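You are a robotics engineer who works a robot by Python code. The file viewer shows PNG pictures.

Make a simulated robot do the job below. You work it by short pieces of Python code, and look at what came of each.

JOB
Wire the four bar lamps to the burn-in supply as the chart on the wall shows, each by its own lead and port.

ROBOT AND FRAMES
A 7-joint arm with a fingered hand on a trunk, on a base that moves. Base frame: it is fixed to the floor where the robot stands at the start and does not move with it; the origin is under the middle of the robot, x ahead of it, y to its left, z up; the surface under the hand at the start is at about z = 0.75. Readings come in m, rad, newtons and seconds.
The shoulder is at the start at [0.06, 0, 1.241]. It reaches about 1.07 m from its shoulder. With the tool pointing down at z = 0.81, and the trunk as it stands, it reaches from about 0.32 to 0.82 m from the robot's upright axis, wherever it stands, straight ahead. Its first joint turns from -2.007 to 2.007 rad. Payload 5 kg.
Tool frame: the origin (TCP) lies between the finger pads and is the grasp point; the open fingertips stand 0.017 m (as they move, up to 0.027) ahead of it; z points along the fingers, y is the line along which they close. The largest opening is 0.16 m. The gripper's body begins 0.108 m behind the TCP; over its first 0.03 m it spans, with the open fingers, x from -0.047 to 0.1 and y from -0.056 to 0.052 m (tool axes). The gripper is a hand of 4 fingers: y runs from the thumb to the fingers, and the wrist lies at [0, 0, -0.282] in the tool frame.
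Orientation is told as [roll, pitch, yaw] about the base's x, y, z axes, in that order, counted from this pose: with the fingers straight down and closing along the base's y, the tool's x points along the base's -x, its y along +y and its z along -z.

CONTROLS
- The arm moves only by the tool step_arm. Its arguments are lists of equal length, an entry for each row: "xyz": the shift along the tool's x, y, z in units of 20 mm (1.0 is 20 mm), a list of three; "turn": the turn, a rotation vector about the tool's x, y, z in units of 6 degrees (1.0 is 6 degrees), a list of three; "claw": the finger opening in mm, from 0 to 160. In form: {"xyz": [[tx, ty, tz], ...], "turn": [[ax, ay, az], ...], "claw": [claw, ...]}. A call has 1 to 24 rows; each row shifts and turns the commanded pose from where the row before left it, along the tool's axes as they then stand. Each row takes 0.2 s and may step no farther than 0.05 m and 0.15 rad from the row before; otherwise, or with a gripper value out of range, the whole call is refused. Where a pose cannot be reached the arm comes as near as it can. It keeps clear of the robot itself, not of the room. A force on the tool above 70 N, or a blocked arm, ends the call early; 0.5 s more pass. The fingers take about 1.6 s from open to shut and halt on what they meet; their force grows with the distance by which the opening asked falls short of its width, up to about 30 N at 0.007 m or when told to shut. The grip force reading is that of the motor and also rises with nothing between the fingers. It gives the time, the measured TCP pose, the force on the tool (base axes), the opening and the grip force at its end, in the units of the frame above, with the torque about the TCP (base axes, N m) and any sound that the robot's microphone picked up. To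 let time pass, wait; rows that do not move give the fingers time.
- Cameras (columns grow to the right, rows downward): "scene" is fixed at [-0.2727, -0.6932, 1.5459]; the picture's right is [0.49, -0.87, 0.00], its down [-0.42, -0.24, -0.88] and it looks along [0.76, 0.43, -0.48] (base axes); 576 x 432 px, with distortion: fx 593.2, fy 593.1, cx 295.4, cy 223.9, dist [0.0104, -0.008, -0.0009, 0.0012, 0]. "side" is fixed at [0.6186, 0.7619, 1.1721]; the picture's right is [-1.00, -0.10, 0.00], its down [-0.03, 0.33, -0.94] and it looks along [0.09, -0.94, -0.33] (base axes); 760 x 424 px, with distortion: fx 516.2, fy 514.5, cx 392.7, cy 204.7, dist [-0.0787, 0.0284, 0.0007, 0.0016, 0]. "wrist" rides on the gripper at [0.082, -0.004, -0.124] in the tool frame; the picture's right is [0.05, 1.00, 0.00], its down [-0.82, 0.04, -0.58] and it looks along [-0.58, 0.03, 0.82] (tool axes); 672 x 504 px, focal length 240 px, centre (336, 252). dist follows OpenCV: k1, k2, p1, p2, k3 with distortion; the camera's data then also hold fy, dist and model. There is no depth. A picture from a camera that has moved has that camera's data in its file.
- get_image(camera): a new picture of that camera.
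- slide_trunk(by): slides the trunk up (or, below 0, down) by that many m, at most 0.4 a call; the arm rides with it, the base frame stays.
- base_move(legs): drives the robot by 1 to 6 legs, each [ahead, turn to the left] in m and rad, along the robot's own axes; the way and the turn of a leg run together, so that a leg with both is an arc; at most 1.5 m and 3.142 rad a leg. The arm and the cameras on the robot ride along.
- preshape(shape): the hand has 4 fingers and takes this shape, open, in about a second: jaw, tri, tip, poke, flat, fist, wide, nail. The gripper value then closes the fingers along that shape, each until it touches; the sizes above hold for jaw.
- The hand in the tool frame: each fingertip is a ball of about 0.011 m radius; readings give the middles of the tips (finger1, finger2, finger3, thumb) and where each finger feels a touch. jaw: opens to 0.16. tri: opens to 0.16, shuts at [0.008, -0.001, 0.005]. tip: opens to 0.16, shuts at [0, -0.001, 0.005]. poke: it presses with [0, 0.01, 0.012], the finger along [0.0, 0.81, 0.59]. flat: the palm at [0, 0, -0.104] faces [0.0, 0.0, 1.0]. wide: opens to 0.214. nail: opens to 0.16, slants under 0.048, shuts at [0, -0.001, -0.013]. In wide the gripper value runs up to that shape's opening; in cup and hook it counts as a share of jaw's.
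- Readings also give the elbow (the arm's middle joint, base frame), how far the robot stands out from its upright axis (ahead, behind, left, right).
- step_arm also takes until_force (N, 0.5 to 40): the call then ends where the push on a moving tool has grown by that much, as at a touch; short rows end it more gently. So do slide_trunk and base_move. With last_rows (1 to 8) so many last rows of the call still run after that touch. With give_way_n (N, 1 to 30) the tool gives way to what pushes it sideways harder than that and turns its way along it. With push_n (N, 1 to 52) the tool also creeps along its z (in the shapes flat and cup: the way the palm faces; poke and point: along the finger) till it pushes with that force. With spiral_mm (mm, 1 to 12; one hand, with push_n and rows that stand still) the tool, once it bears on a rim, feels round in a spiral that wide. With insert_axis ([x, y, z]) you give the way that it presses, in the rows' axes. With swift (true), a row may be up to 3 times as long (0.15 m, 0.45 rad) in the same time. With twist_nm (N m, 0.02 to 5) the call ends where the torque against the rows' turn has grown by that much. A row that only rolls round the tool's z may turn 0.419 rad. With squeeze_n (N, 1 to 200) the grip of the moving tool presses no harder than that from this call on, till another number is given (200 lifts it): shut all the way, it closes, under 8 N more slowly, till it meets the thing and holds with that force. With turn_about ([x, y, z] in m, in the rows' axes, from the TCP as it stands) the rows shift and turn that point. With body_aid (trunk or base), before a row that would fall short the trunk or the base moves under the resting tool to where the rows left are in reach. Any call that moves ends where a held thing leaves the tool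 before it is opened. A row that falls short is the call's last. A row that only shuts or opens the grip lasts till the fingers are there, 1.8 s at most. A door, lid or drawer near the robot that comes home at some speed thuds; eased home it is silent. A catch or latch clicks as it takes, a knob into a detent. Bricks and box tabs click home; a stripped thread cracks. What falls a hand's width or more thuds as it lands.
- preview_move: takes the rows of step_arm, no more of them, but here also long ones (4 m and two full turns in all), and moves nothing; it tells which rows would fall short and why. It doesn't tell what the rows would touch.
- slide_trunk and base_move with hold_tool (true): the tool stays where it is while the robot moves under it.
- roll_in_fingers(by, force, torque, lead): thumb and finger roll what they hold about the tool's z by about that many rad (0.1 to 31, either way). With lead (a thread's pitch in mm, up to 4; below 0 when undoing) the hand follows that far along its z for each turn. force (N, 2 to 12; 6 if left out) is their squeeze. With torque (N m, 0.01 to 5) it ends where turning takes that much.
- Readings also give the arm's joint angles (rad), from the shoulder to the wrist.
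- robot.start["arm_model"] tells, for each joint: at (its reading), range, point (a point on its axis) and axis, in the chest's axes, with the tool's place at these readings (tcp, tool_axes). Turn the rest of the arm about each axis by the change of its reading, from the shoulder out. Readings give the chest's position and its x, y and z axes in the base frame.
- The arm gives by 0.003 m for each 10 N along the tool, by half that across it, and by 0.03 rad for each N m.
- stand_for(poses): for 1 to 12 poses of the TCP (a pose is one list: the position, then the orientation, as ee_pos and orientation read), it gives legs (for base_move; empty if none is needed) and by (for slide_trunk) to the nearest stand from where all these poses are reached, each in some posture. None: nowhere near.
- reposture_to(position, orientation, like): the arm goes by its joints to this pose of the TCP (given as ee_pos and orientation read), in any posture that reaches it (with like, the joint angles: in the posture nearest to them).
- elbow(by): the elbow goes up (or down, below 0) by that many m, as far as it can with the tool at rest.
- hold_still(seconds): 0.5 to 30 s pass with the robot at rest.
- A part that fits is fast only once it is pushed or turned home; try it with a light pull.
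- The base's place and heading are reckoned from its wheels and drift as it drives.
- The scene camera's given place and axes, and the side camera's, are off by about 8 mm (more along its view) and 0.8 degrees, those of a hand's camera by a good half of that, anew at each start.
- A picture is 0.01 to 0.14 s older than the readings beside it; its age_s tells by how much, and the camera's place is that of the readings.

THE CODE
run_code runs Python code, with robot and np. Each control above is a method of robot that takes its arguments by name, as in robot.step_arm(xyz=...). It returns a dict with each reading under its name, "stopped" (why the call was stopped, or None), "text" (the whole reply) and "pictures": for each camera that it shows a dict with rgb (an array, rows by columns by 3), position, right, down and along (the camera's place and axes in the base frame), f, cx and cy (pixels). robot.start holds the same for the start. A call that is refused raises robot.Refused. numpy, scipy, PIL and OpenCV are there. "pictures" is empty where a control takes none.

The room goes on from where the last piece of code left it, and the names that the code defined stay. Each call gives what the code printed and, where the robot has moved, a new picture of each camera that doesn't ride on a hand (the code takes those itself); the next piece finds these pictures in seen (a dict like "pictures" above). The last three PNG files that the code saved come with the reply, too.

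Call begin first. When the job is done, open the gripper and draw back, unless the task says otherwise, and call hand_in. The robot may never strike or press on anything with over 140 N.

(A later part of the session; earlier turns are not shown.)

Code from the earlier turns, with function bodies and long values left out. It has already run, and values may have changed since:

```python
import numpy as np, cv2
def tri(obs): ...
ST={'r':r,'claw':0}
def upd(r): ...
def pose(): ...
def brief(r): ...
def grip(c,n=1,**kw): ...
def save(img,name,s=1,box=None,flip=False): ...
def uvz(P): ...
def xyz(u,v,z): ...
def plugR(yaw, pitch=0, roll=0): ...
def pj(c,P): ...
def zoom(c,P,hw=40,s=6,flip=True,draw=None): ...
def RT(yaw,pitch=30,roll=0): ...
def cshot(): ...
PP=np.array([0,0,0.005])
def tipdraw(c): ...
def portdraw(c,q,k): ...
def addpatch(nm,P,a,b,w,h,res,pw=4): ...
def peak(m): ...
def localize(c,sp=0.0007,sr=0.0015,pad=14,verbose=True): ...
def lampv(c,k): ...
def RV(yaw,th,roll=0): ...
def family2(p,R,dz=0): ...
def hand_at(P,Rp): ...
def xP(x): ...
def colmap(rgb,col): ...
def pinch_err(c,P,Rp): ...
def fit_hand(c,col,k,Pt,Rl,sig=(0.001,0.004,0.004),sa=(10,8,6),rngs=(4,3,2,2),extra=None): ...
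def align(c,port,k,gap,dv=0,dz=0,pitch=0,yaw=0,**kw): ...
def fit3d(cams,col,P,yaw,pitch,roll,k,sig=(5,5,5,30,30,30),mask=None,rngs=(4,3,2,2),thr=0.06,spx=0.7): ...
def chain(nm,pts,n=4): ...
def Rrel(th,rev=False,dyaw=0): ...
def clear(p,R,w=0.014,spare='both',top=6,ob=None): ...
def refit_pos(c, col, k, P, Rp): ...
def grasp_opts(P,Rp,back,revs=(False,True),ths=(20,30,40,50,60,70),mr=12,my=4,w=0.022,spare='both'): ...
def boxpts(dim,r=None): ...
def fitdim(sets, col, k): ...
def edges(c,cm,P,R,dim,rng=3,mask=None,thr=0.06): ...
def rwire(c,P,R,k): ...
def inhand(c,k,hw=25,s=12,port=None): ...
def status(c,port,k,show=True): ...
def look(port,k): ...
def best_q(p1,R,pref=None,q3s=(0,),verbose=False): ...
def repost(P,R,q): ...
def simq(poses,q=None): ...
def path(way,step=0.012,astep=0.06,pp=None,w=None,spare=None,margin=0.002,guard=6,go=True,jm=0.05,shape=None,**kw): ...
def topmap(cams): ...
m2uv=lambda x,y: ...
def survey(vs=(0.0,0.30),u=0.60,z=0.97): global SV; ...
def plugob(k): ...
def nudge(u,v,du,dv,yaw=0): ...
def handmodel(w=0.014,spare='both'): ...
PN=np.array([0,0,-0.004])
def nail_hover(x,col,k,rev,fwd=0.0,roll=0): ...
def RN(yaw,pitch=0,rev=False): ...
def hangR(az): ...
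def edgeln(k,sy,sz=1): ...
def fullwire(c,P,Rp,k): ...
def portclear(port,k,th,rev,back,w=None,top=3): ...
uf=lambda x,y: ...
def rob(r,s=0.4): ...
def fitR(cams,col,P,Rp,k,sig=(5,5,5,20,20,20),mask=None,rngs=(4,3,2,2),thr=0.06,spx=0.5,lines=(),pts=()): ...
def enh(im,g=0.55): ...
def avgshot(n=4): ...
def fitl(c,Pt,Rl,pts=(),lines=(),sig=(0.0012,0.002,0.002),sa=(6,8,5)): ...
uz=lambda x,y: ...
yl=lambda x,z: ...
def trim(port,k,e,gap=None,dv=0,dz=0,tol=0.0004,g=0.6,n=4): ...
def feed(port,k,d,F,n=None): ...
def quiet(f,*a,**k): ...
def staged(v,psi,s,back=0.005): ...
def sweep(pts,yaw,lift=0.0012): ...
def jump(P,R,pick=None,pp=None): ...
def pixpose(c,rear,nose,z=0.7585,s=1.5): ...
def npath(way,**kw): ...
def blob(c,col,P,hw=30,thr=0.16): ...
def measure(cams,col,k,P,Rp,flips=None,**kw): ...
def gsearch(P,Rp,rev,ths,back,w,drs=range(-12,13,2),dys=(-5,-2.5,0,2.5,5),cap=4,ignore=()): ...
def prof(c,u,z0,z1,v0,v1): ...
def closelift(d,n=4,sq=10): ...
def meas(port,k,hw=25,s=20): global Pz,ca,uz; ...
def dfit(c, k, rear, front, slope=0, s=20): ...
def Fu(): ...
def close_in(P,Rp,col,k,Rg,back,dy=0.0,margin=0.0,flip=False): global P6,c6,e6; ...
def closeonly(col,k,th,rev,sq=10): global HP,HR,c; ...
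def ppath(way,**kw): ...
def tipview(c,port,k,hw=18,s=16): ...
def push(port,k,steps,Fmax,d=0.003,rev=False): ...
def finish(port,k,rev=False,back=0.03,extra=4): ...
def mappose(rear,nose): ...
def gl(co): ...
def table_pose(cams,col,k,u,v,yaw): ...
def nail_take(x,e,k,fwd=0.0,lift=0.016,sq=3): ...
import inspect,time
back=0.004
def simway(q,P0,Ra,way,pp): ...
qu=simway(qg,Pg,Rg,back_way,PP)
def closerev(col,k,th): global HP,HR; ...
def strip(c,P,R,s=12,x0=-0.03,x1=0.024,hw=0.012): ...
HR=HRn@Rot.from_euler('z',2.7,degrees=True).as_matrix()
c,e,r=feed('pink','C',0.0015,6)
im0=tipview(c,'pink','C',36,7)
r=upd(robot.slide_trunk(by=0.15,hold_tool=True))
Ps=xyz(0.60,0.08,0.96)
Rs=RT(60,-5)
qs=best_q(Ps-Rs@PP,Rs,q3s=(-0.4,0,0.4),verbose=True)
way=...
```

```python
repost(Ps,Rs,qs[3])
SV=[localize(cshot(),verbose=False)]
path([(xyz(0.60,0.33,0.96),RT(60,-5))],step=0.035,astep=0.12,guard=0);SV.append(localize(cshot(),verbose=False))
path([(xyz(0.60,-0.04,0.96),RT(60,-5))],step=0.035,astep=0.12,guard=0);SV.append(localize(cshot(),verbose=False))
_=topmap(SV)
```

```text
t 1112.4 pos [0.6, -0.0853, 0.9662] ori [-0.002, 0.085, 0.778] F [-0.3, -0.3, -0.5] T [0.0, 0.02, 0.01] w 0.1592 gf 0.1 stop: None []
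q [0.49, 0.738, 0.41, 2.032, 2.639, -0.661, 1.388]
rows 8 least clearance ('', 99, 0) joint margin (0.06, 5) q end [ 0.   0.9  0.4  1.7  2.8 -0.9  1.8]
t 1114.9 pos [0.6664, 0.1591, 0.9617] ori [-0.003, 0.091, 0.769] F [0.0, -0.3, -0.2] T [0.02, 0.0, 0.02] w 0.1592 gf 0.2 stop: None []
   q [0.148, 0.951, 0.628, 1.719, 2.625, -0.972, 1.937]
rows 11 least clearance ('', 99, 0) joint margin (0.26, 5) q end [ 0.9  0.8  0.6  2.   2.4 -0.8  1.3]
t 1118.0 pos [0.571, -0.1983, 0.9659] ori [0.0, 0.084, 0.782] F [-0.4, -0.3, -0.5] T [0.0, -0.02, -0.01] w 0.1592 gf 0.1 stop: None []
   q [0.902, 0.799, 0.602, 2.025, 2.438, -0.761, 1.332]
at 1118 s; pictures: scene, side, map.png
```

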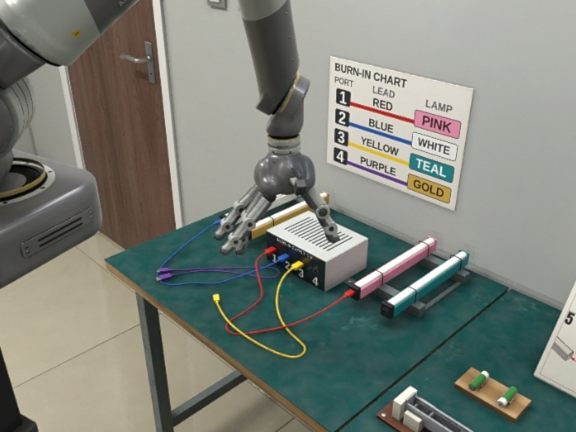

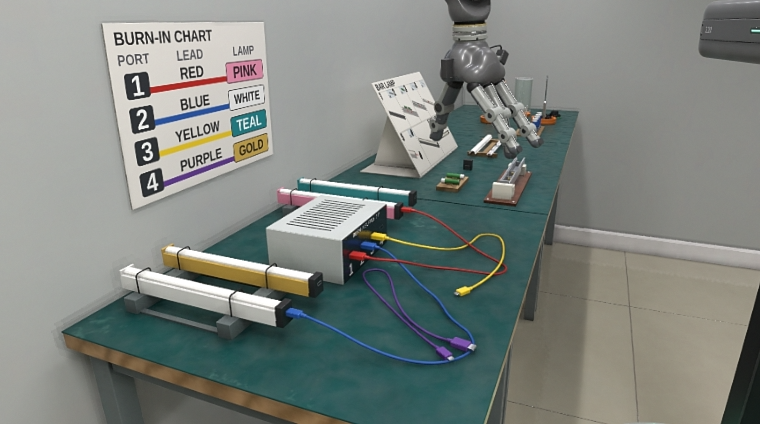

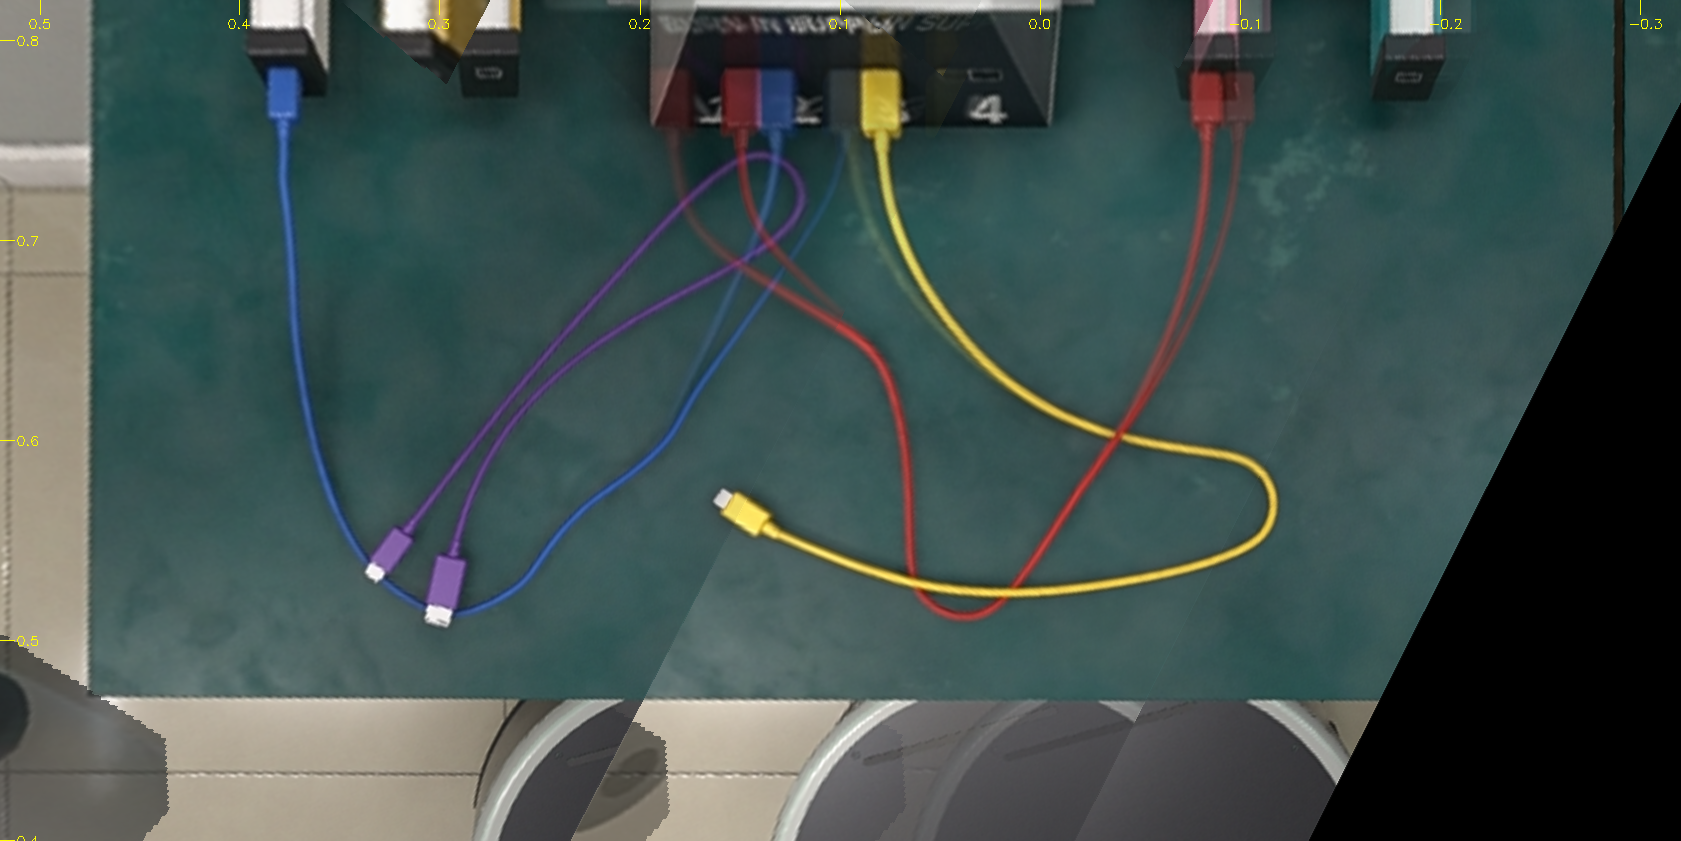

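```python
u_,v_,y_=mappose((767,522),(730,503));print(u_,v_,y_)
x=table_pose(SV[:1],'yel','C',u_,v_,y_)
x,e=nail_hover(x,'yel','C',False)
way=[((0.56,0.14,0.778),65),((0.52,0.08,0.78),120),((0.48,-0.02,0.78),175),((0.44,-0.09,0.78),205),((0.395,-0.125,0.772),208,-12),((0.38,-0.135,0.73),205,-30)]
npath(way,step=0.02,astep=0.12,go=False)
p,R=pose();simway(np.array(ST['r']['joint angles']),p+R@PN,R,[(xyz(*w[0]),RN(w[1],w[2] if len(w)>2 else 0)) for w in way],PN)
```

```text
0.56375 0.14575 62.81888891452261
yel C [563.2 147.7 753.8  54.8   0.    0. ]
rows 9 least clearance ('tnail/table', 49.8, 9) joint margin (0.47, 5) q end [ 0.3  1.1  0.2  2.   2.  -0.3  2. ]
t 1125.0 pos [0.5805, -0.0116, 0.8005] ori [0.004, 0.005, 0.687] F [-0.2, -0.3, -0.3] T [-0.01, -0.01, 0.04] w 0.019 gf 0.2 stop: None []
   q [0.279, 1.087, 0.269, 1.99, 1.991, -0.293, 2.019]
rows 3 least clearance ('tnail/table', 15.8, 3) joint margin (0.6, 4) q end [ 0.2  1.2  0.2  1.9  1.9 -0.2  2.1]
t 1126.9 pos [0.5815, -0.0078, 0.7649] ori [-0.003, -0.003, 0.687] F [-0.3, -0.3, -0.9] T [-0.01, -0.01, -0.01] w 0.019 gf 0.2 stop: None []
   q [0.188, 1.166, 0.178, 1.929, 1.913, -0.199, 2.089]
yel C [563.8 147.2 753.8  56.4   0.    0. ]
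pinch rel plug [ 0.6  1.9 15.1] tips y [ 0.0197 -0.0234]
rows 29 least clearance ('f1open/table', 5.2, 29) joint margin (0.24, 1) q end [ 1.7  1.4  0.2  2.2 -0.6 -0.5  0.6]
   [ 0.25  1.15  0.22  1.96  1.86 -0.23  1.95] (0.61, 4)
   [ 0.35  1.12  0.18  2.1   1.22 -0.2   1.5 ] (0.47, 4)
   [ 0.56  1.11  0.1   2.19  0.58 -0.21  0.95] (0.38, 4)
   [ 0.72  1.11  0.03  2.23  0.2  -0.24  0.63] (0.33, 4)
   [ 1.19  1.18  0.12  2.31 -0.12 -0.47  0.55] (0.26, 4)
   [ 1.72  1.43  0.21  2.18 -0.64 -0.5   0.56] (0.24, 1)
at 1127 s; pictures: scene, side, a.png
```

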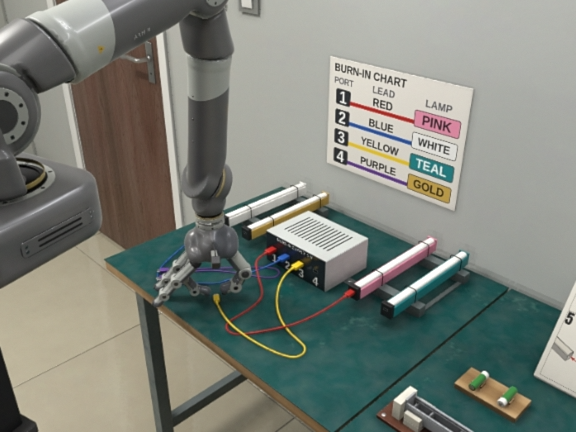

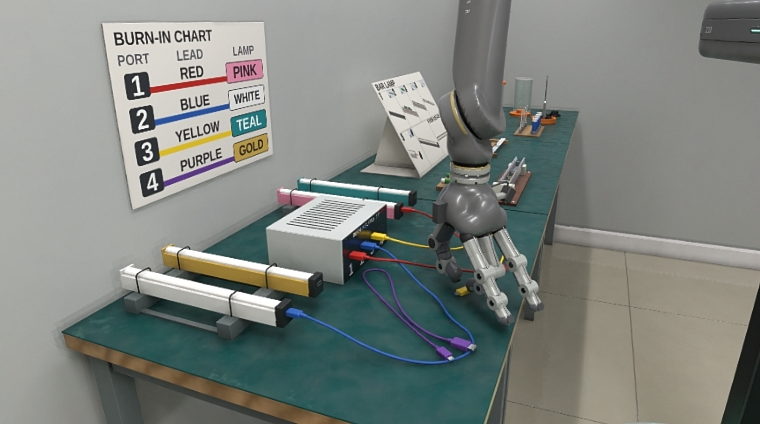

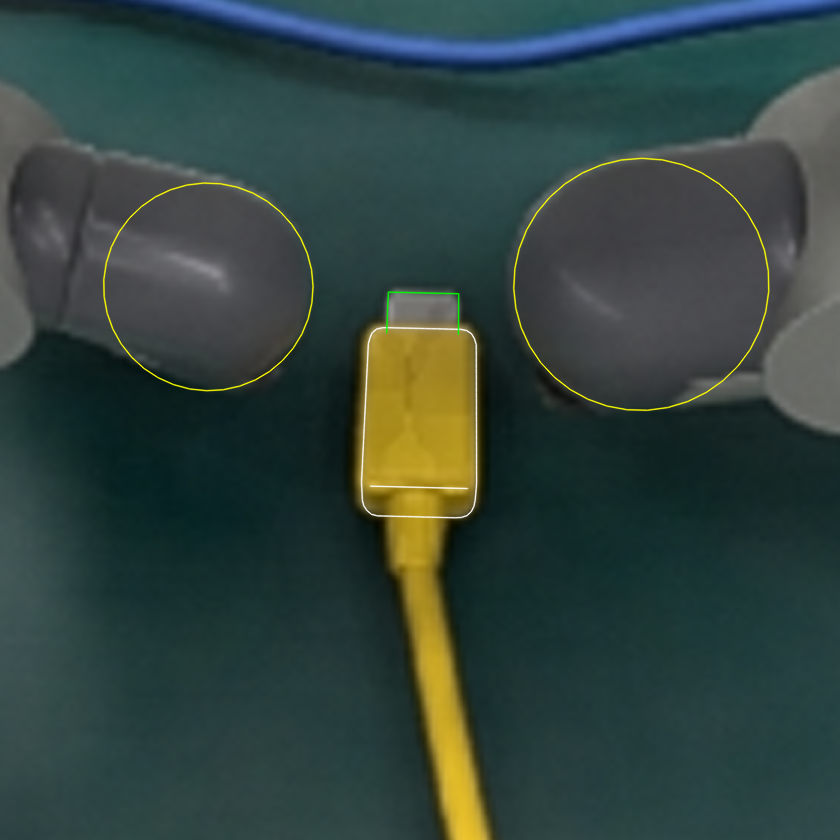

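```python
way=[((0.56,0.14,0.778),62),((0.52,0.08,0.78),120),((0.48,-0.02,0.78),175),((0.44,-0.09,0.78),205),((0.39,-0.125,0.772),208,-10),((0.375,-0.135,0.735),205,-22)]
npath(way,step=0.02,astep=0.12,go=False)
r=nail_take(x,e,'C',lift=0.016,sq=3)
if not r['stopped'] and r['grip_width']>0.005:
    npath(way,step=0.02,astep=0.12,guard=0,margin=0.0)
c=cshot();save(c['rgb'],'w.png',1.5)
```

```text
rows 31 least clearance ('f1open/table', 7.7, 31) joint margin (0.25, 4) q end [ 1.5  1.4  0.1  2.2 -0.4 -0.6  0.6]
t 1131.3 pos [0.5818, -0.01, 0.7479] ori [0.0, -0.004, 0.688] F [-0.5, 0.5, 3.0] T [0.13, 0.05, 0.03] w 0.0096 gf 2.2 stop: None ['touch: [-, [-0.0009, 0.007, -0.0079], [-0.0302, 0.1199, -0.0015], [0.0001, -0.0096, -0.01]]']
t 1132.1 pos [0.5823, -0.0117, 0.7631] ori [-0.003, -0.002, 0.688] F [0.0, 0.0, -0.6] T [-0.02, -0.01, 0.0] w 0.0091 gf 2.6 stop: None ['touch: [-, [-0.0002, 0.0047, -0.009], -, [0.0, -0.0081, -0.0085]]']
rows 31 least clearance ('f1in/table', 0.3, 29) joint margin (0.25, 4) q end [ 1.5  1.4  0.1  2.2 -0.4 -0.6  0.6]
t 1139.3 pos [0.3266, -0.2284, 0.7308] ori [-0.002, 0.381, -2.979] F [-0.6, 0.2, -1.0] T [-0.02, 0.0, -0.01] w 0.009 gf 2.8 stop: None ['touch: [-, [0.0004, 0.0049, -0.0084], -, [0.0002, -0.0084, -0.0088]]']
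   q [1.482, 1.349, 0.141, 2.239, -0.393, -0.564, 0.583]
at 1140 s; pictures: scene, side, w.png
```

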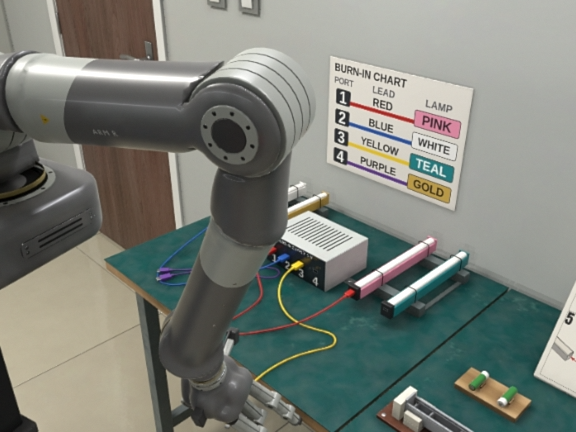

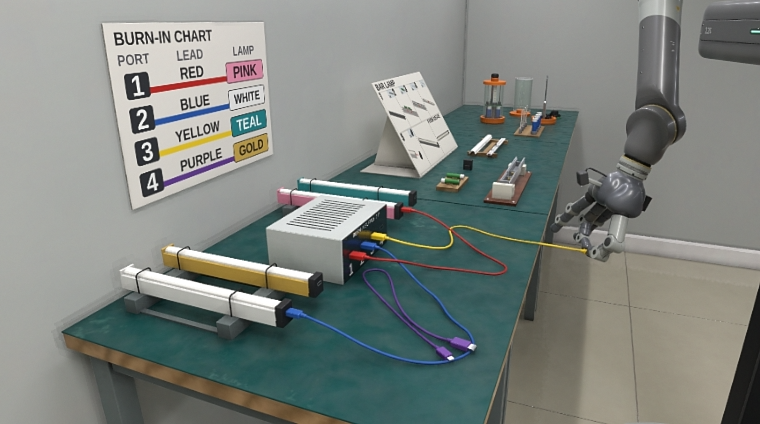

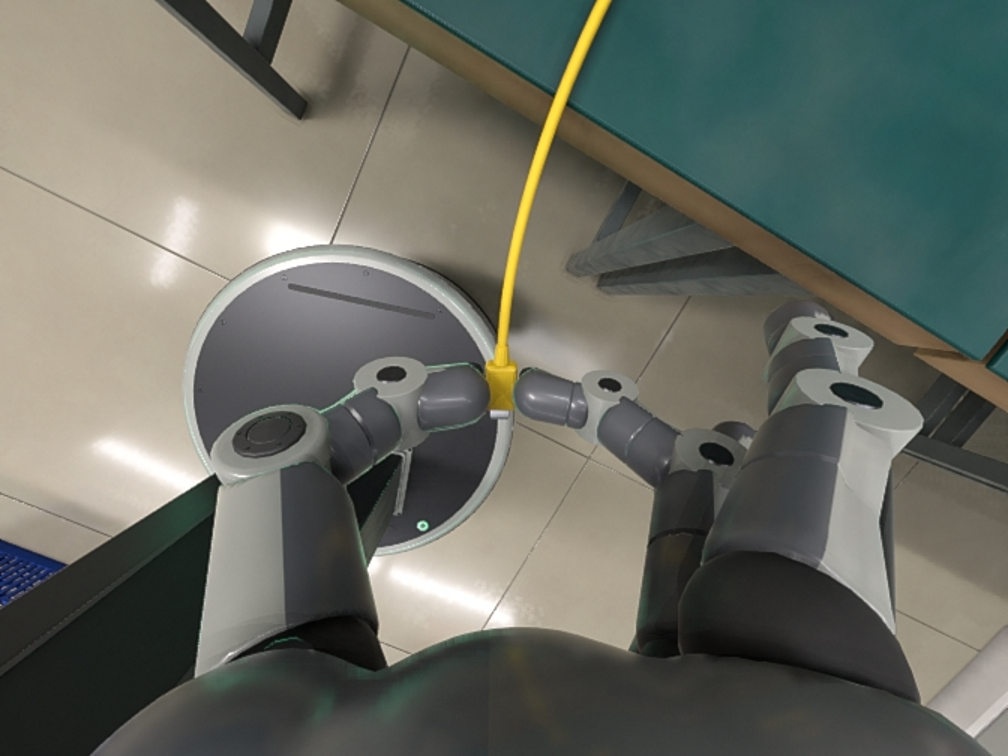

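```python
try: npath([((0.378,-0.133,0.715),200,-28)],step=0.012,astep=0.1,guard=0,margin=0.0)
except RuntimeError as ex_: print(ex_)
r=grip(30,3,squeeze_n=200);brief(r)
r=upd(robot.hold_still(seconds=1.5))
c=cshot();save(c['rgb'],'w.png',1.5)
```

```text
rows 2 least clearance ('f1open/table', 11.3, 1) joint margin (0.32, 1) q end [ 1.6  1.5  0.2  2.2 -0.5 -0.6  0.6]
t 1140.6 pos [0.3291, -0.2299, 0.7121] ori [-0.003, 0.492, -3.068] F [-0.5, 0.2, -0.2] T [0.02, -0.01, 0.03] w 0.009 gf 3.3 stop: None ['touch: [-, [0.0002, 0.0053, -0.0089], -, [0.0001, -0.0093, -0.0092]]']
   q [1.646, 1.456, 0.171, 2.183, -0.513, -0.611, 0.621]
t 1142.4 pos [0.3292, -0.2299, 0.712] ori [-0.003, 0.492, -3.068] F [-0.2, -0.6, 0.2] T [-0.01, 0.03, 0.01] w 0.0296 gf 0.0 stop: None ['mean force: [-0.08, -0.18, 0.0]']
at 1145 s; pictures: scene, side, w.png
```

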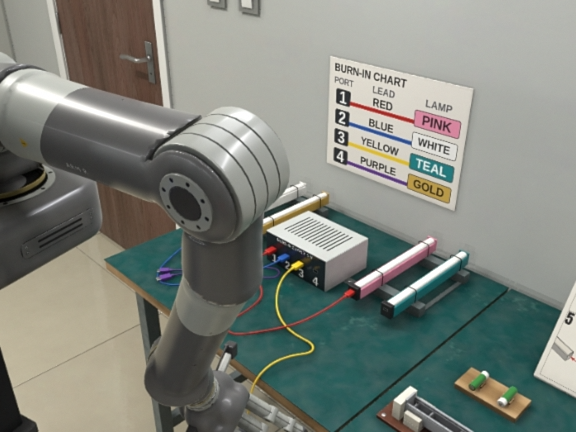

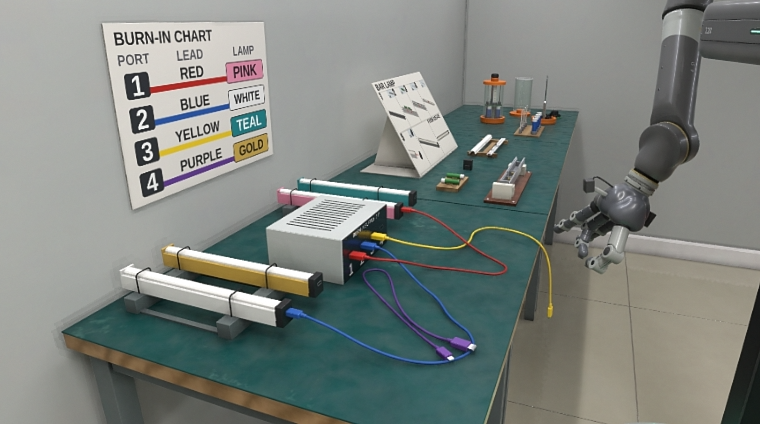

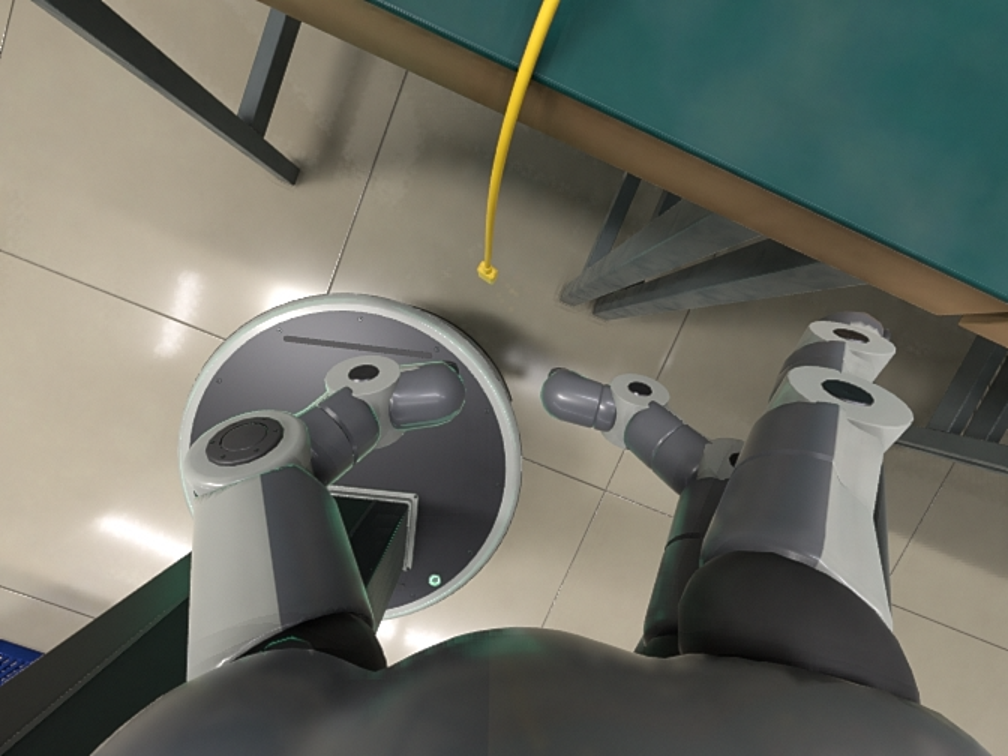

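```python
P,res=tri([(c,np.array([487,273])/1.5),(seen['side'],np.array([550,311.]))]);print(uvz(P),res)
p,R=pose()
path([(xyz(0.37,-0.14,0.80),RN(195,-20)),(xyz(0.47,-0.14,0.90),RN(190,0)),(xyz(0.53,-0.15,0.95),RN(190,0))],pp=PN,guard=0,step=0.025,astep=0.12)
ST['claw']=40;r=upd(robot.preshape(shape='tip'));r=grip(34,1,squeeze_n=200)
th=50;Rp=hangR(190);Rg=Rp@Rrel(th,True);Pg=P
print(clear(Pg-Rg@PP,Rg,0.026),portclear('teal','C',th,True,0.004))
HRn=Rrel(th,True).T
wayY=[((0.41,-0.11,0.66),-170,-80),((0.40,-0.13,0.76),-165,-65),((0.43,-0.17,0.83),-150,-45),((0.51,-0.22,0.86),-100,-35),((0.60,-0.22,0.86),-45,-30),((0.67,-0.18,0.85),0,-25),((0.73,-0.175,0.80),0,0)]
for q in best_q(Pg-Rg@PP,Rg,q3s=(-0.4,-0.2,0)):
    if q[4]>1: print(q.round(2));simway(q,Pg,Rg,[(xyz(*w[0]),plugR(w[1],w[2])@HRn.T) for w in wayY],PP)
```

```text
[ 0.4269 -0.1016  0.6055] [array([-1.4,  3.2]), array([-1.7, -0.6])]
rows 14 least clearance ('f1open/table', 20.9, 1) joint margin (0.14, 4) q end [ 0.6  0.7 -0.1  2.2  0.1  0.4  0.7]
t 1147.7 pos [0.4711, -0.2842, 0.9438] ori [0.0, -0.002, 3.042] F [-0.1, -0.1, -0.4] T [0.01, 0.02, -0.03] w 0.0296 gf 0.1 stop: None []
   q [0.621, 0.684, -0.108, 2.159, 0.133, 0.358, 0.661]
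[('f3in/table', 72.1), ('f3open/table', 74.4), ('palm/table', 76.9), ('thumb/table', 80.0), ('f2/table', 100.0), ('wrist/table', 102.9)] [('fnail/teal_cap', 2.5), ('fnail/teal', 2.8), ('f2/teal_cap', 4.7)]
[ 0.33  2.01 -0.4   1.86  2.26  1.83  1.21]
   [ 0.27  1.83 -0.45  2.09  2.23  1.67  1.32] (0.47, 4)
   [ 0.14  1.53 -0.64  2.32  2.03  1.36  1.58] (0.24, 4)
   [-0.05  1.35 -0.86  2.23  1.52  0.95  2.07] (0.24, 4)
   [-0.15  1.34 -0.95  2.1   1.44  0.77  1.5 ] (0.35, 4)
   [-0.16  1.4  -0.97  2.06  1.85  0.89  0.26] (0.47, 4)
   [-0.09  1.48 -0.99  1.95  1.87  1.25 -0.63] (0.51, 4)
   [-0.03  1.69 -0.82  1.83  2.45  1.48 -1.04] (0.41, 5)
[ 0.87  1.85 -0.2   1.86  2.07  1.51  0.87]
   [ 0.79  1.65 -0.23  2.09  2.18  1.34  0.96] (0.47, 4)
   [ 0.64  1.27 -0.32  2.32  2.21  0.92  1.22] (0.24, 4)
   [ 0.8   0.94 -0.04  2.23  1.9  -0.05  1.77] (0.24, 4)
   [ 0.88  0.92  0.15  2.1   1.79 -0.43  1.21] (0.35, 4)
   [ 0.93  0.95  0.22  2.06  0.99 -0.38  0.98] (0.47, 4)
   [ 1.12  1.06  0.39  1.95  0.36 -0.22  0.61] (0.51, 4)
   [ 1.51  1.57  0.7   1.83 -0.12 -0.62  0.65] (0.44, 1)
[1.31 1.81 0.   1.87 2.02 1.17 0.65]
   [ 1.21  1.6  -0.    2.09  2.24  1.05  0.65] (0.47, 4)
   [ 1.03  1.2  -0.03  2.32  2.5   0.67  0.8 ] (0.24, 4)
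   [ 0.75  0.94 -0.08  2.23  2.7  -0.02  0.96] (0.16, 5)
   [ 0.52  0.93 -0.22  2.1   2.35 -0.13  0.64] (0.18, 5)
   [ 0.14  1.1  -0.63  2.06  2.04  0.47 -0.02] (0.47, 4)
   [ 0.14  1.21 -0.7   1.95  1.88  0.9  -0.77] (0.51, 4)
   [ 0.2   1.49 -0.59  1.83  2.37  1.36 -1.3 ] (0.49, 5)
at 1152 s; pictures: scene, side
```

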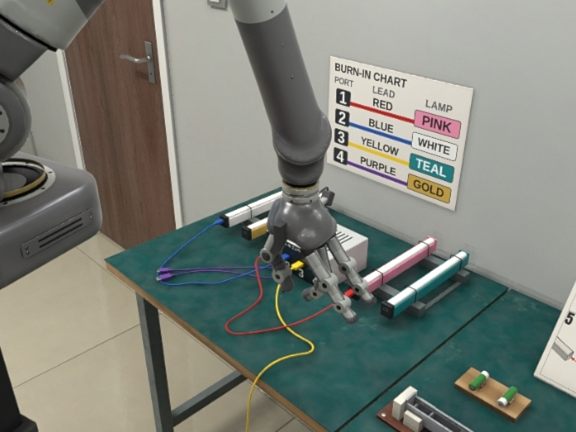

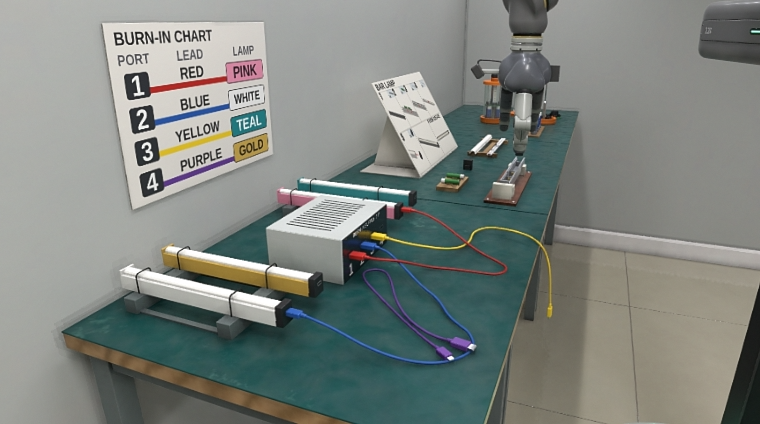

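```python
repost(xyz(0.53,-0.15,0.95),RT(10,0),qu)
th=56;Rp=hangR(190);Rg=Rp@Rrel(th,True)
Pv=P-Rp[:,0]*0.045+Rp[:,2]*0.036
wayd=[(xyz(0.45,-0.15,0.88),RT(10,0)),(xyz(0.385,-0.14,0.80),Rp@Rrel(68,True)),(xyz(0.385,-0.12,0.70),Rg),(Pv,Rg)]
path(wayd,guard=4,step=0.02,astep=0.1)
c=cshot();save(c['rgb'],'w.png',1.5);print(pj(c,P))
```

```text
t 1156.3 pos [0.4702, -0.2868, 0.9539] ori [0.0, 0.002, -0.1] F [0.1, 0.2, 0.2] T [-0.01, 0.01, -0.02] w 0.0344 gf 0.0 stop: None []
q [1.138, 0.723, 0.461, 2.157, 2.489, -0.503, 1.749]
rows 21 least clearance ('tnail/table', 62.9, 16) joint margin (0.13, 4) q end [ 0.9  1.7 -0.2  2.1  2.1  1.4  0.8]
t 1171.3 pos [0.3454, -0.2107, 0.6527] ori [0.005, -0.598, -0.097] F [-0.2, -0.5, 0.2] T [-0.01, 0.03, 0.0] w 0.0344 gf 0.0 stop: None []
   q [0.942, 1.716, -0.206, 2.049, 2.075, 1.417, 0.824]
[[336.4419 214.9433]]
at 1172 s; pictures: scene, side, w.png
```

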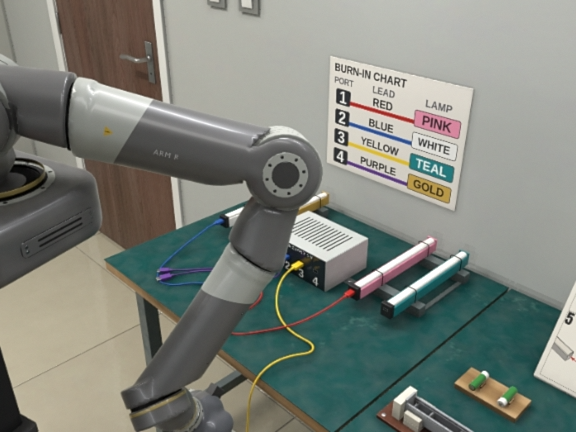

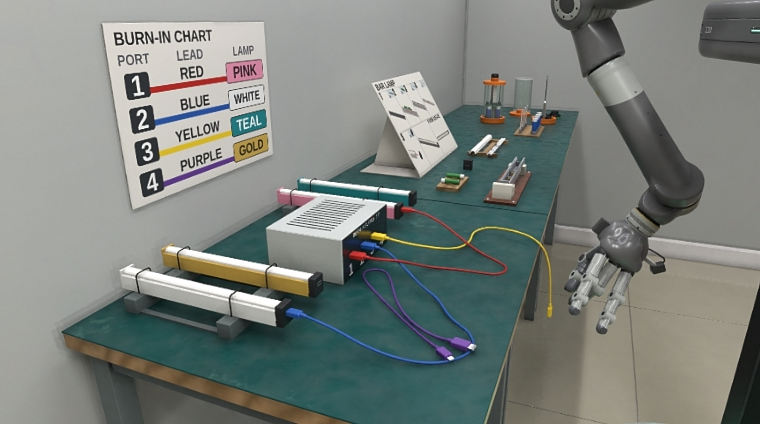

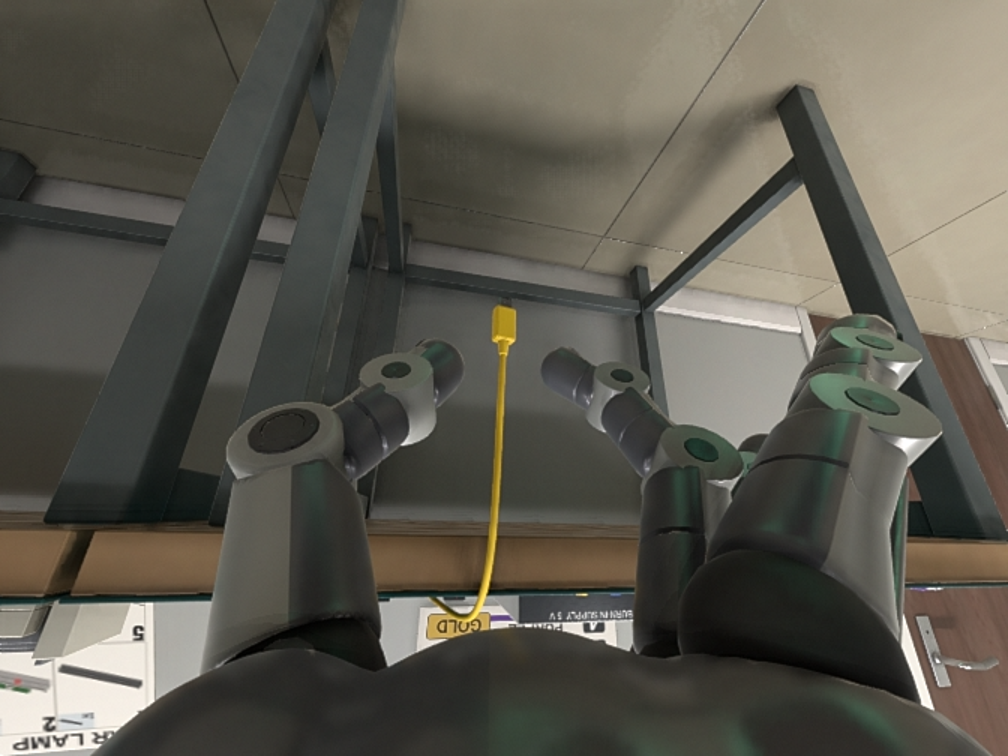

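```python
cams=[cshot()]
Pv2=P-Rp[:,0]*0.05+Rp[:,2]*0.028
path([(Pv2+Rp[:,1]*0.04,Rg)],guard=4,step=0.012);cams.append(cshot())
path([(Pv2+Rp[:,2]*0.008,Rg),(Pv2-Rp[:,1]*0.045,Rg)],guard=4,step=0.012);cams.append(cshot())
path([(Pv,Rg),(P-Rp[:,0]*0.022+Rp[:,2]*0.024,Rg)],guard=4,step=0.012);cams.append(cshot())
P,Rp=measure(cams,'yel','C',P,Rp)
```

```text
rows 4 least clearance ('f3open/table', 64.5, 4) joint margin (0.53, 4) q end [ 1.   1.7 -0.2  2.   2.   1.4  0.9]
t 1174.3 pos [0.3516, -0.2501, 0.6612] ori [-0.008, -0.593, -0.088] F [-0.5, 0.6, -0.6] T [-0.01, -0.03, 0.02] w 0.0344 gf 0.1 stop: None []
   q [0.949, 1.662, -0.241, 2.019, 2.047, 1.356, 0.909]
rows 8 least clearance ('thumb/table', 66.3, 1) joint margin (0.45, 4) q end [ 0.9  1.7 -0.1  2.1  2.2  1.5  0.7]
t 1178.8 pos [0.355, -0.1638, 0.6626] ori [0.001, -0.597, -0.102] F [0.0, 0.0, -0.4] T [-0.01, 0.0, 0.0] w 0.0344 gf 0.1 stop: None []
   q [0.902, 1.733, -0.131, 2.129, 2.161, 1.484, 0.712]
rows 7 least clearance ('f3open/table', 78.3, 7) joint margin (0.45, 4) q end [ 0.9  1.8 -0.2  2.   2.1  1.4  0.8]
t 1182.8 pos [0.3582, -0.2095, 0.6298] ori [0.001, -0.597, -0.102] F [-0.1, -0.3, 0.9] T [-0.04, 0.0, 0.01] w 0.0344 gf 0.0 stop: None []
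   q [0.93, 1.756, -0.176, 1.981, 2.126, 1.375, 0.845]
tri [ 0.434  -0.1012  0.6039] [array([-0.2,  0.6]), array([ 0.6, -1.1]), array([ 0.9, -0. ]), array([-1.3,  0.5])]
yel C d [-3.5 -0.7  1.4 24.  -3.6  0.7] px [ 0.4 -0.4 -1.4  1.   0.3 -0.   0.6 -0.5] [112, 114, 116, 124] cost 17.2 uvz [ 430.5 -101.9  605.4] axes x [-0.06 -0.01 -1.  ] z [-0.97  0.24  0.06]
yaw,pitch(down),roll [-170.4   86.4   23.6]
at 1183 s; pictures: scene, side, a.png
```

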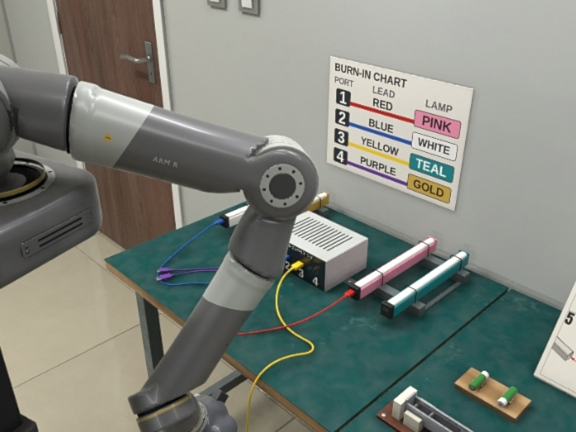

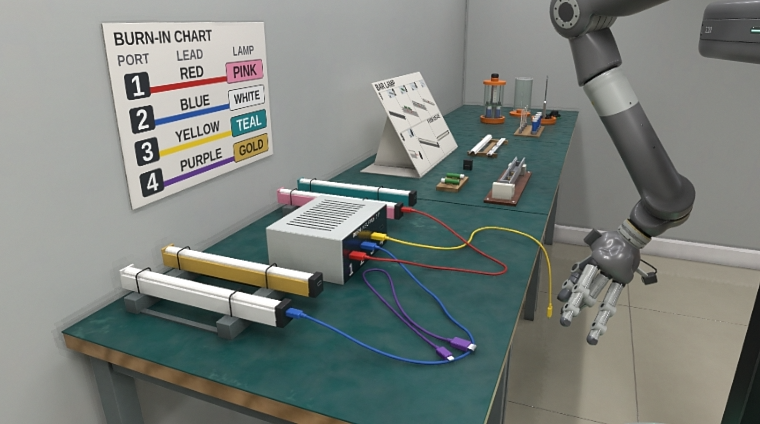

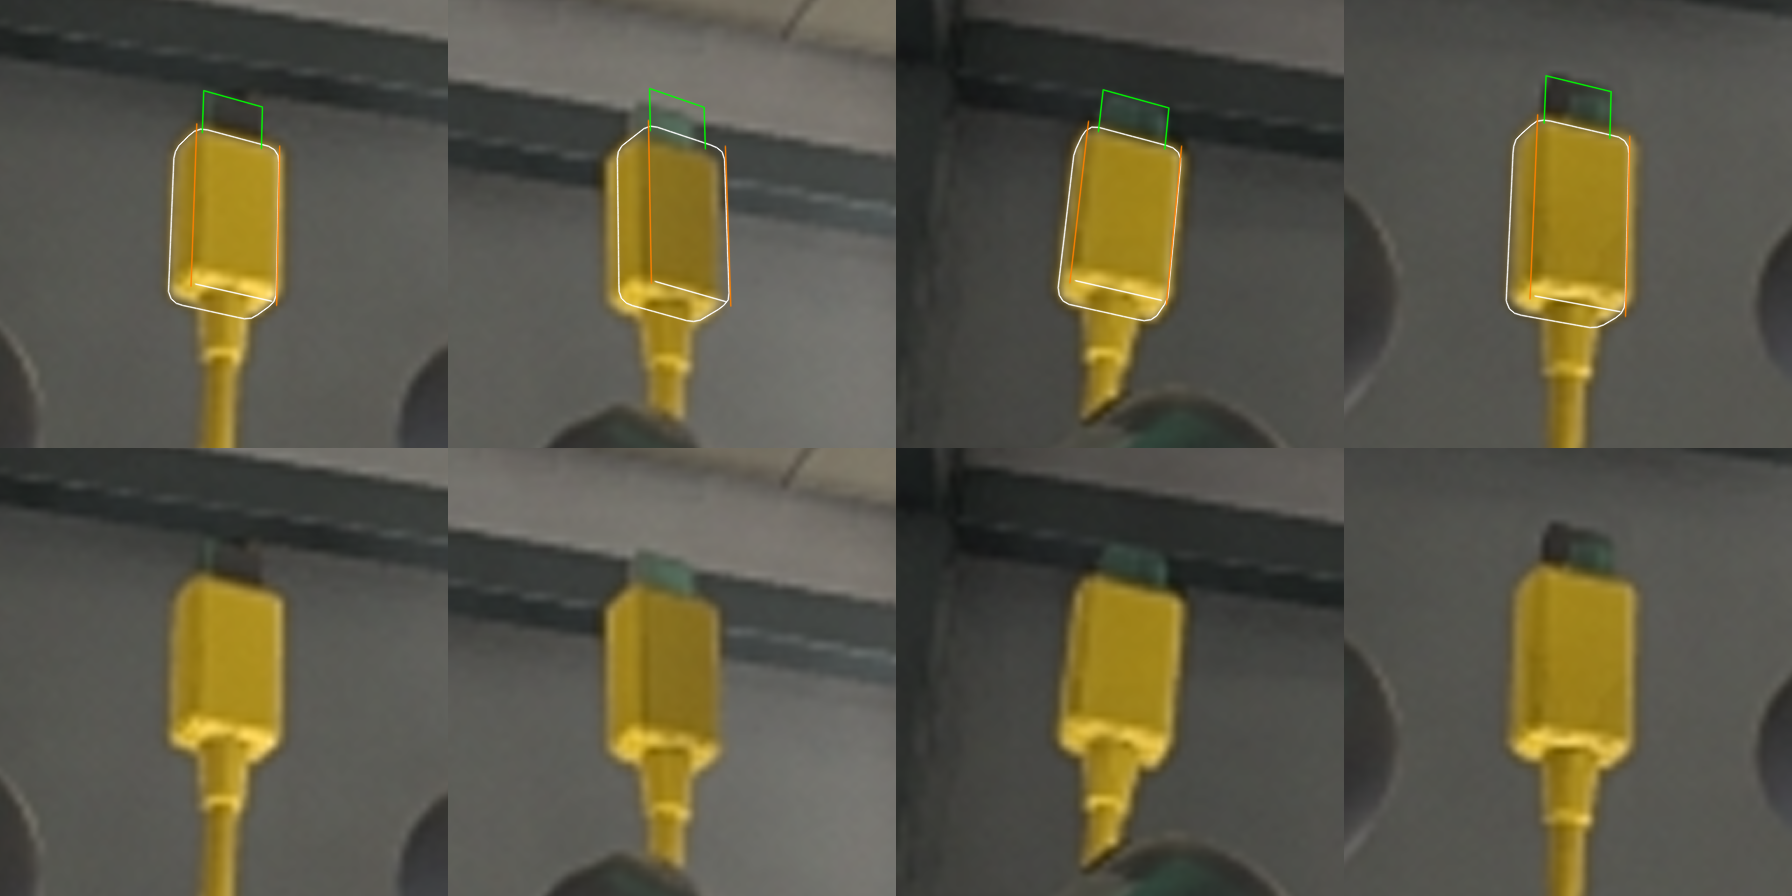

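```python
Rg=Rp@Rrel(th,True);Pg=P-Rp[:,0]*back
print(clear(Pg-Rg@PP,Rg,0.026))
path([(P-Rp[:,0]*0.03+Rp[:,2]*0.03,Rg)],guard=4,step=0.012)
for i in range(6):
    c=cshot();P1=quiet(refit_pos,c,'yel','C',P,Rp);print(ST['r']['time'],(uvz(P1-P)*1000).round(2));time.sleep(0.13)
save(np.hstack([zoom(c,P1,40,7,flip=False,draw=fullwire(c,P1,Rp,'C')+tipdraw(c)),zoom(c,P1,40,7,flip=False)]),'a.png',1)
```

```text
[('f3open/table', 32.1), ('f3in/table', 33.7), ('palm/table', 50.9), ('f2/table', 64.8), ('wrist/table', 74.3), ('thumb/table', 81.6)]
rows 7 least clearance ('f3open/table', 36.7, 7) joint margin (0.33, 5) q end [0.9 1.7 0.  2.1 2.5 1.4 0.9]
t 1185.2 pos [0.3602, -0.1978, 0.6426] ori [-0.032, -0.534, -0.495] F [0.4, -0.1, 1.7] T [-0.02, 0.03, -0.04] w 0.0344 gf 0.0 stop: None []
   q [0.922, 1.738, 0.002, 2.103, 2.539, 1.433, 0.855]
1185.7 [-0.32  0.14 -0.74]
1186.2 [-0.3   0.14 -0.69]
1186.7 [-0.3   0.15 -0.7 ]
1187.2 [-0.29  0.16 -0.69]
1187.7 [-0.29  0.15 -0.7 ]
1188.2 [-0.3   0.13 -0.7 ]
at 1188 s; pictures: scene, side, a.png
```

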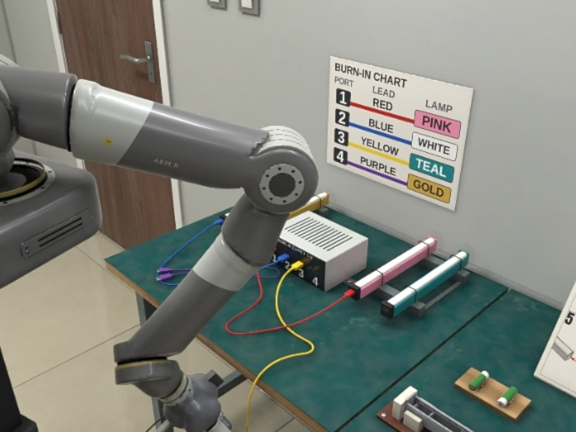

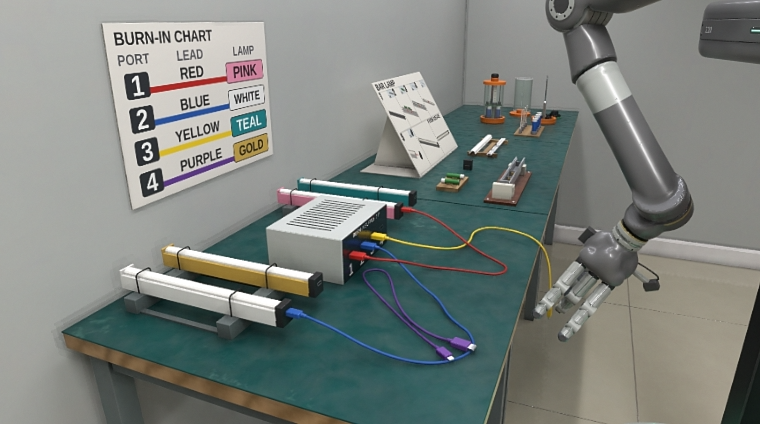

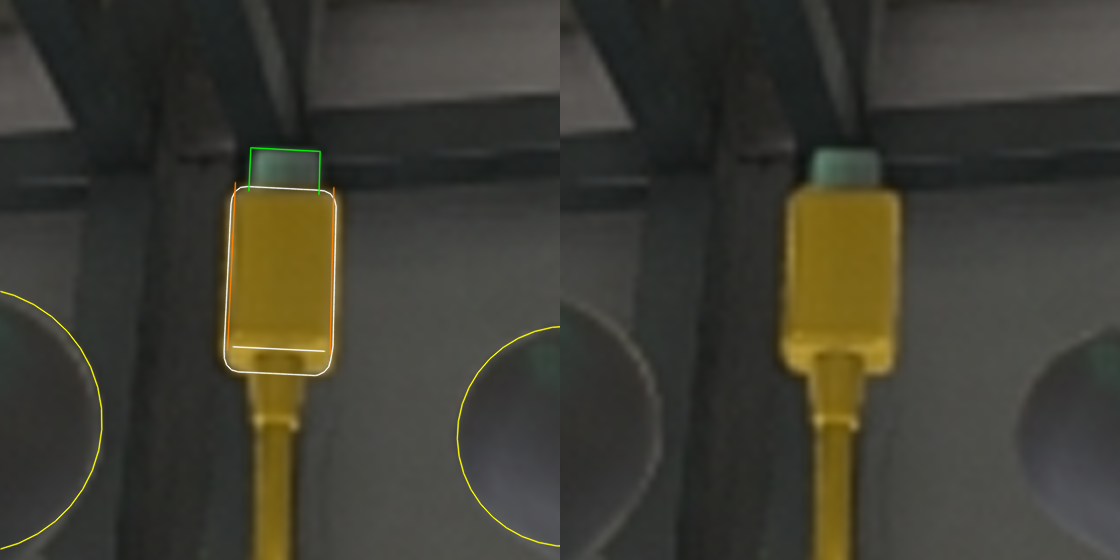

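```python
cams.append(c)
Pv2=P-Rp[:,0]*0.05+Rp[:,2]*0.03
path([(Pv2,Rg),(Pv2-Rp[:,1]*0.05,Rg)],guard=4,step=0.012);cams.append(cshot())
path([(Pv2+Rp[:,2]*0.008,Rg),(Pv2+Rp[:,1]*0.05,Rg)],guard=4,step=0.012);cams.append(cshot())
R2=hangR(210);path([(P-R2[:,0]*0.03+R2[:,2]*0.035,R2@Rrel(th,True))],guard=4,step=0.012);cams.append(cshot())
R2=hangR(185);path([(P-R2[:,0]*0.015+R2[:,2]*0.035,R2@Rrel(40,True))],guard=4,step=0.012);cams.append(cshot())
path([(P-Rp[:,0]*0.02+Rp[:,2]*0.024,Rg)],guard=4,step=0.012);cams.append(cshot())
Pa,Ra_=fitR(cams[4:],'yel',P,Rp,'C',rngs=(5,3,2,2),spx=1.0)
P,Rp=fitR(cams,'yel',P,Rp,'C',rngs=(5,3,2,2),spx=1.0)
print(tri([(c_,pj(c_,quiet(refit_pos,c_,'yel','C',P,Rp))[0]) for c_ in cams]))
save(np.vstack([np.hstack([zoom(c_,P,30,5,flip=False,draw=fullwire(c_,P,Rp,'C') if d else None) for c_ in cams[4:]]) for d in (1,0)]),'a.png')
```

```text
rows 7 least clearance ('f3open/table', 15.3, 7) joint margin (0.24, 5) q end [0.9 1.7 0.1 2.2 2.6 1.5 0.8]
t 1191.5 pos [0.3885, -0.1542, 0.6571] ori [-0.032, -0.53, -0.503] F [0.0, 0.1, -0.2] T [0.04, 0.02, -0.02] w 0.0344 gf 0.0 stop: None []
   q [0.85, 1.733, 0.101, 2.161, 2.642, 1.497, 0.791]
rows 10 least clearance ('f3open/table', 18.5, 1) joint margin (0.25, 5) q end [ 1.   1.7 -0.1  2.1  2.4  1.4  0.9]
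t 1196.6 pos [0.3373, -0.2432, 0.6662] ori [-0.022, -0.535, -0.507] F [-0.3, 0.5, 0.7] T [-0.01, 0.01, -0.02] w 0.0344 gf 0.0 stop: None []
   q [0.997, 1.653, -0.087, 2.138, 2.428, 1.388, 0.927]
rows 13 least clearance ('f3open/table', 35.4, 1) joint margin (0.44, 4) q end [ 0.9  1.7 -0.3  1.9  1.8  1.2  0.9]
t 1200.2 pos [0.3507, -0.2226, 0.6379] ori [-0.004, -0.588, 0.254] F [0.1, -0.8, -0.2] T [-0.01, -0.01, 0.02] w 0.0344 gf 0.0 stop: None []
   q [0.932, 1.7, -0.272, 1.908, 1.847, 1.244, 0.852]
rows 9 least clearance ('thumb/table', 62.2, 1) joint margin (0.66, 4) q end [ 1.2  1.9 -0.2  1.8  1.8  1.6  0.6]
t 1203.4 pos [0.3493, -0.2072, 0.6243] ori [0.009, -0.874, -0.188] F [0.2, -0.6, -0.3] T [-0.02, 0.0, 0.0] w 0.0344 gf 0.0 stop: None []
   q [1.34, 1.915, -0.117, 1.829, 1.782, 1.539, 0.611]
rows 8 least clearance ('f3open/table', 38.8, 8) joint margin (0.35, 5) q end [1.2 1.8 0.1 2.1 2.5 1.3 0.6]
t 1205.9 pos [0.3671, -0.1984, 0.6286] ori [-0.031, -0.542, -0.504] F [-0.9, 0.3, 0.4] T [0.0, 0.01, -0.02] w 0.0344 gf 0.0 stop: None []
   q [1.208, 1.787, 0.115, 2.056, 2.517, 1.349, 0.597]
yel C d [-1.7  1.1  0.3 -0.7  2.2 -0.2] px [-0.7 -0.1  2.3  1.1 -0.3  0.6 -2.  -0.6 -0.7 -1.6  0.3  0. ] [119, 118, 112, 115, 127, 127] cost 36.3 uvz [ 428.8 -100.9  605.7] axes x [-0.02 -0.02 -1.  ] z [-0.97  0.23  0.02]
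yel C d [-1.3  0.5  0.3 -0.3  1.4 -0.4] px [-0.5 -0.1 -2.6  1.4 -0.3  0.4 -0.4 -0.3 -0.1 -0.4  2.7  0.7  0.3  0.2 -1.3 -0.6  0.  -1.7  0.9 -0.3] [112, 114, 116, 125, 119, 118, 111, 115, 125, 127] cost 51.6 uvz [ 429.2 -101.4  605.7] axes x [-0.04 -0.01 -1.  ] z [-0.97  0.24  0.03]
(array([ 0.3893, -0.2139,  0.6039]), [array([-0.2,  0.1]), array([ 1.1, -1.3]), array([ 0.5, -0.1]), array([-0.4, -0. ]), array([1.1, 0.6]), array([-0.6, -0.2]), array([-0.5,  0.3]), array([-0.7,  0.2]), array([-0.4,  0.2]), array([0.2, 0.2])])
at 1206 s; pictures: scene, side, a.png
```

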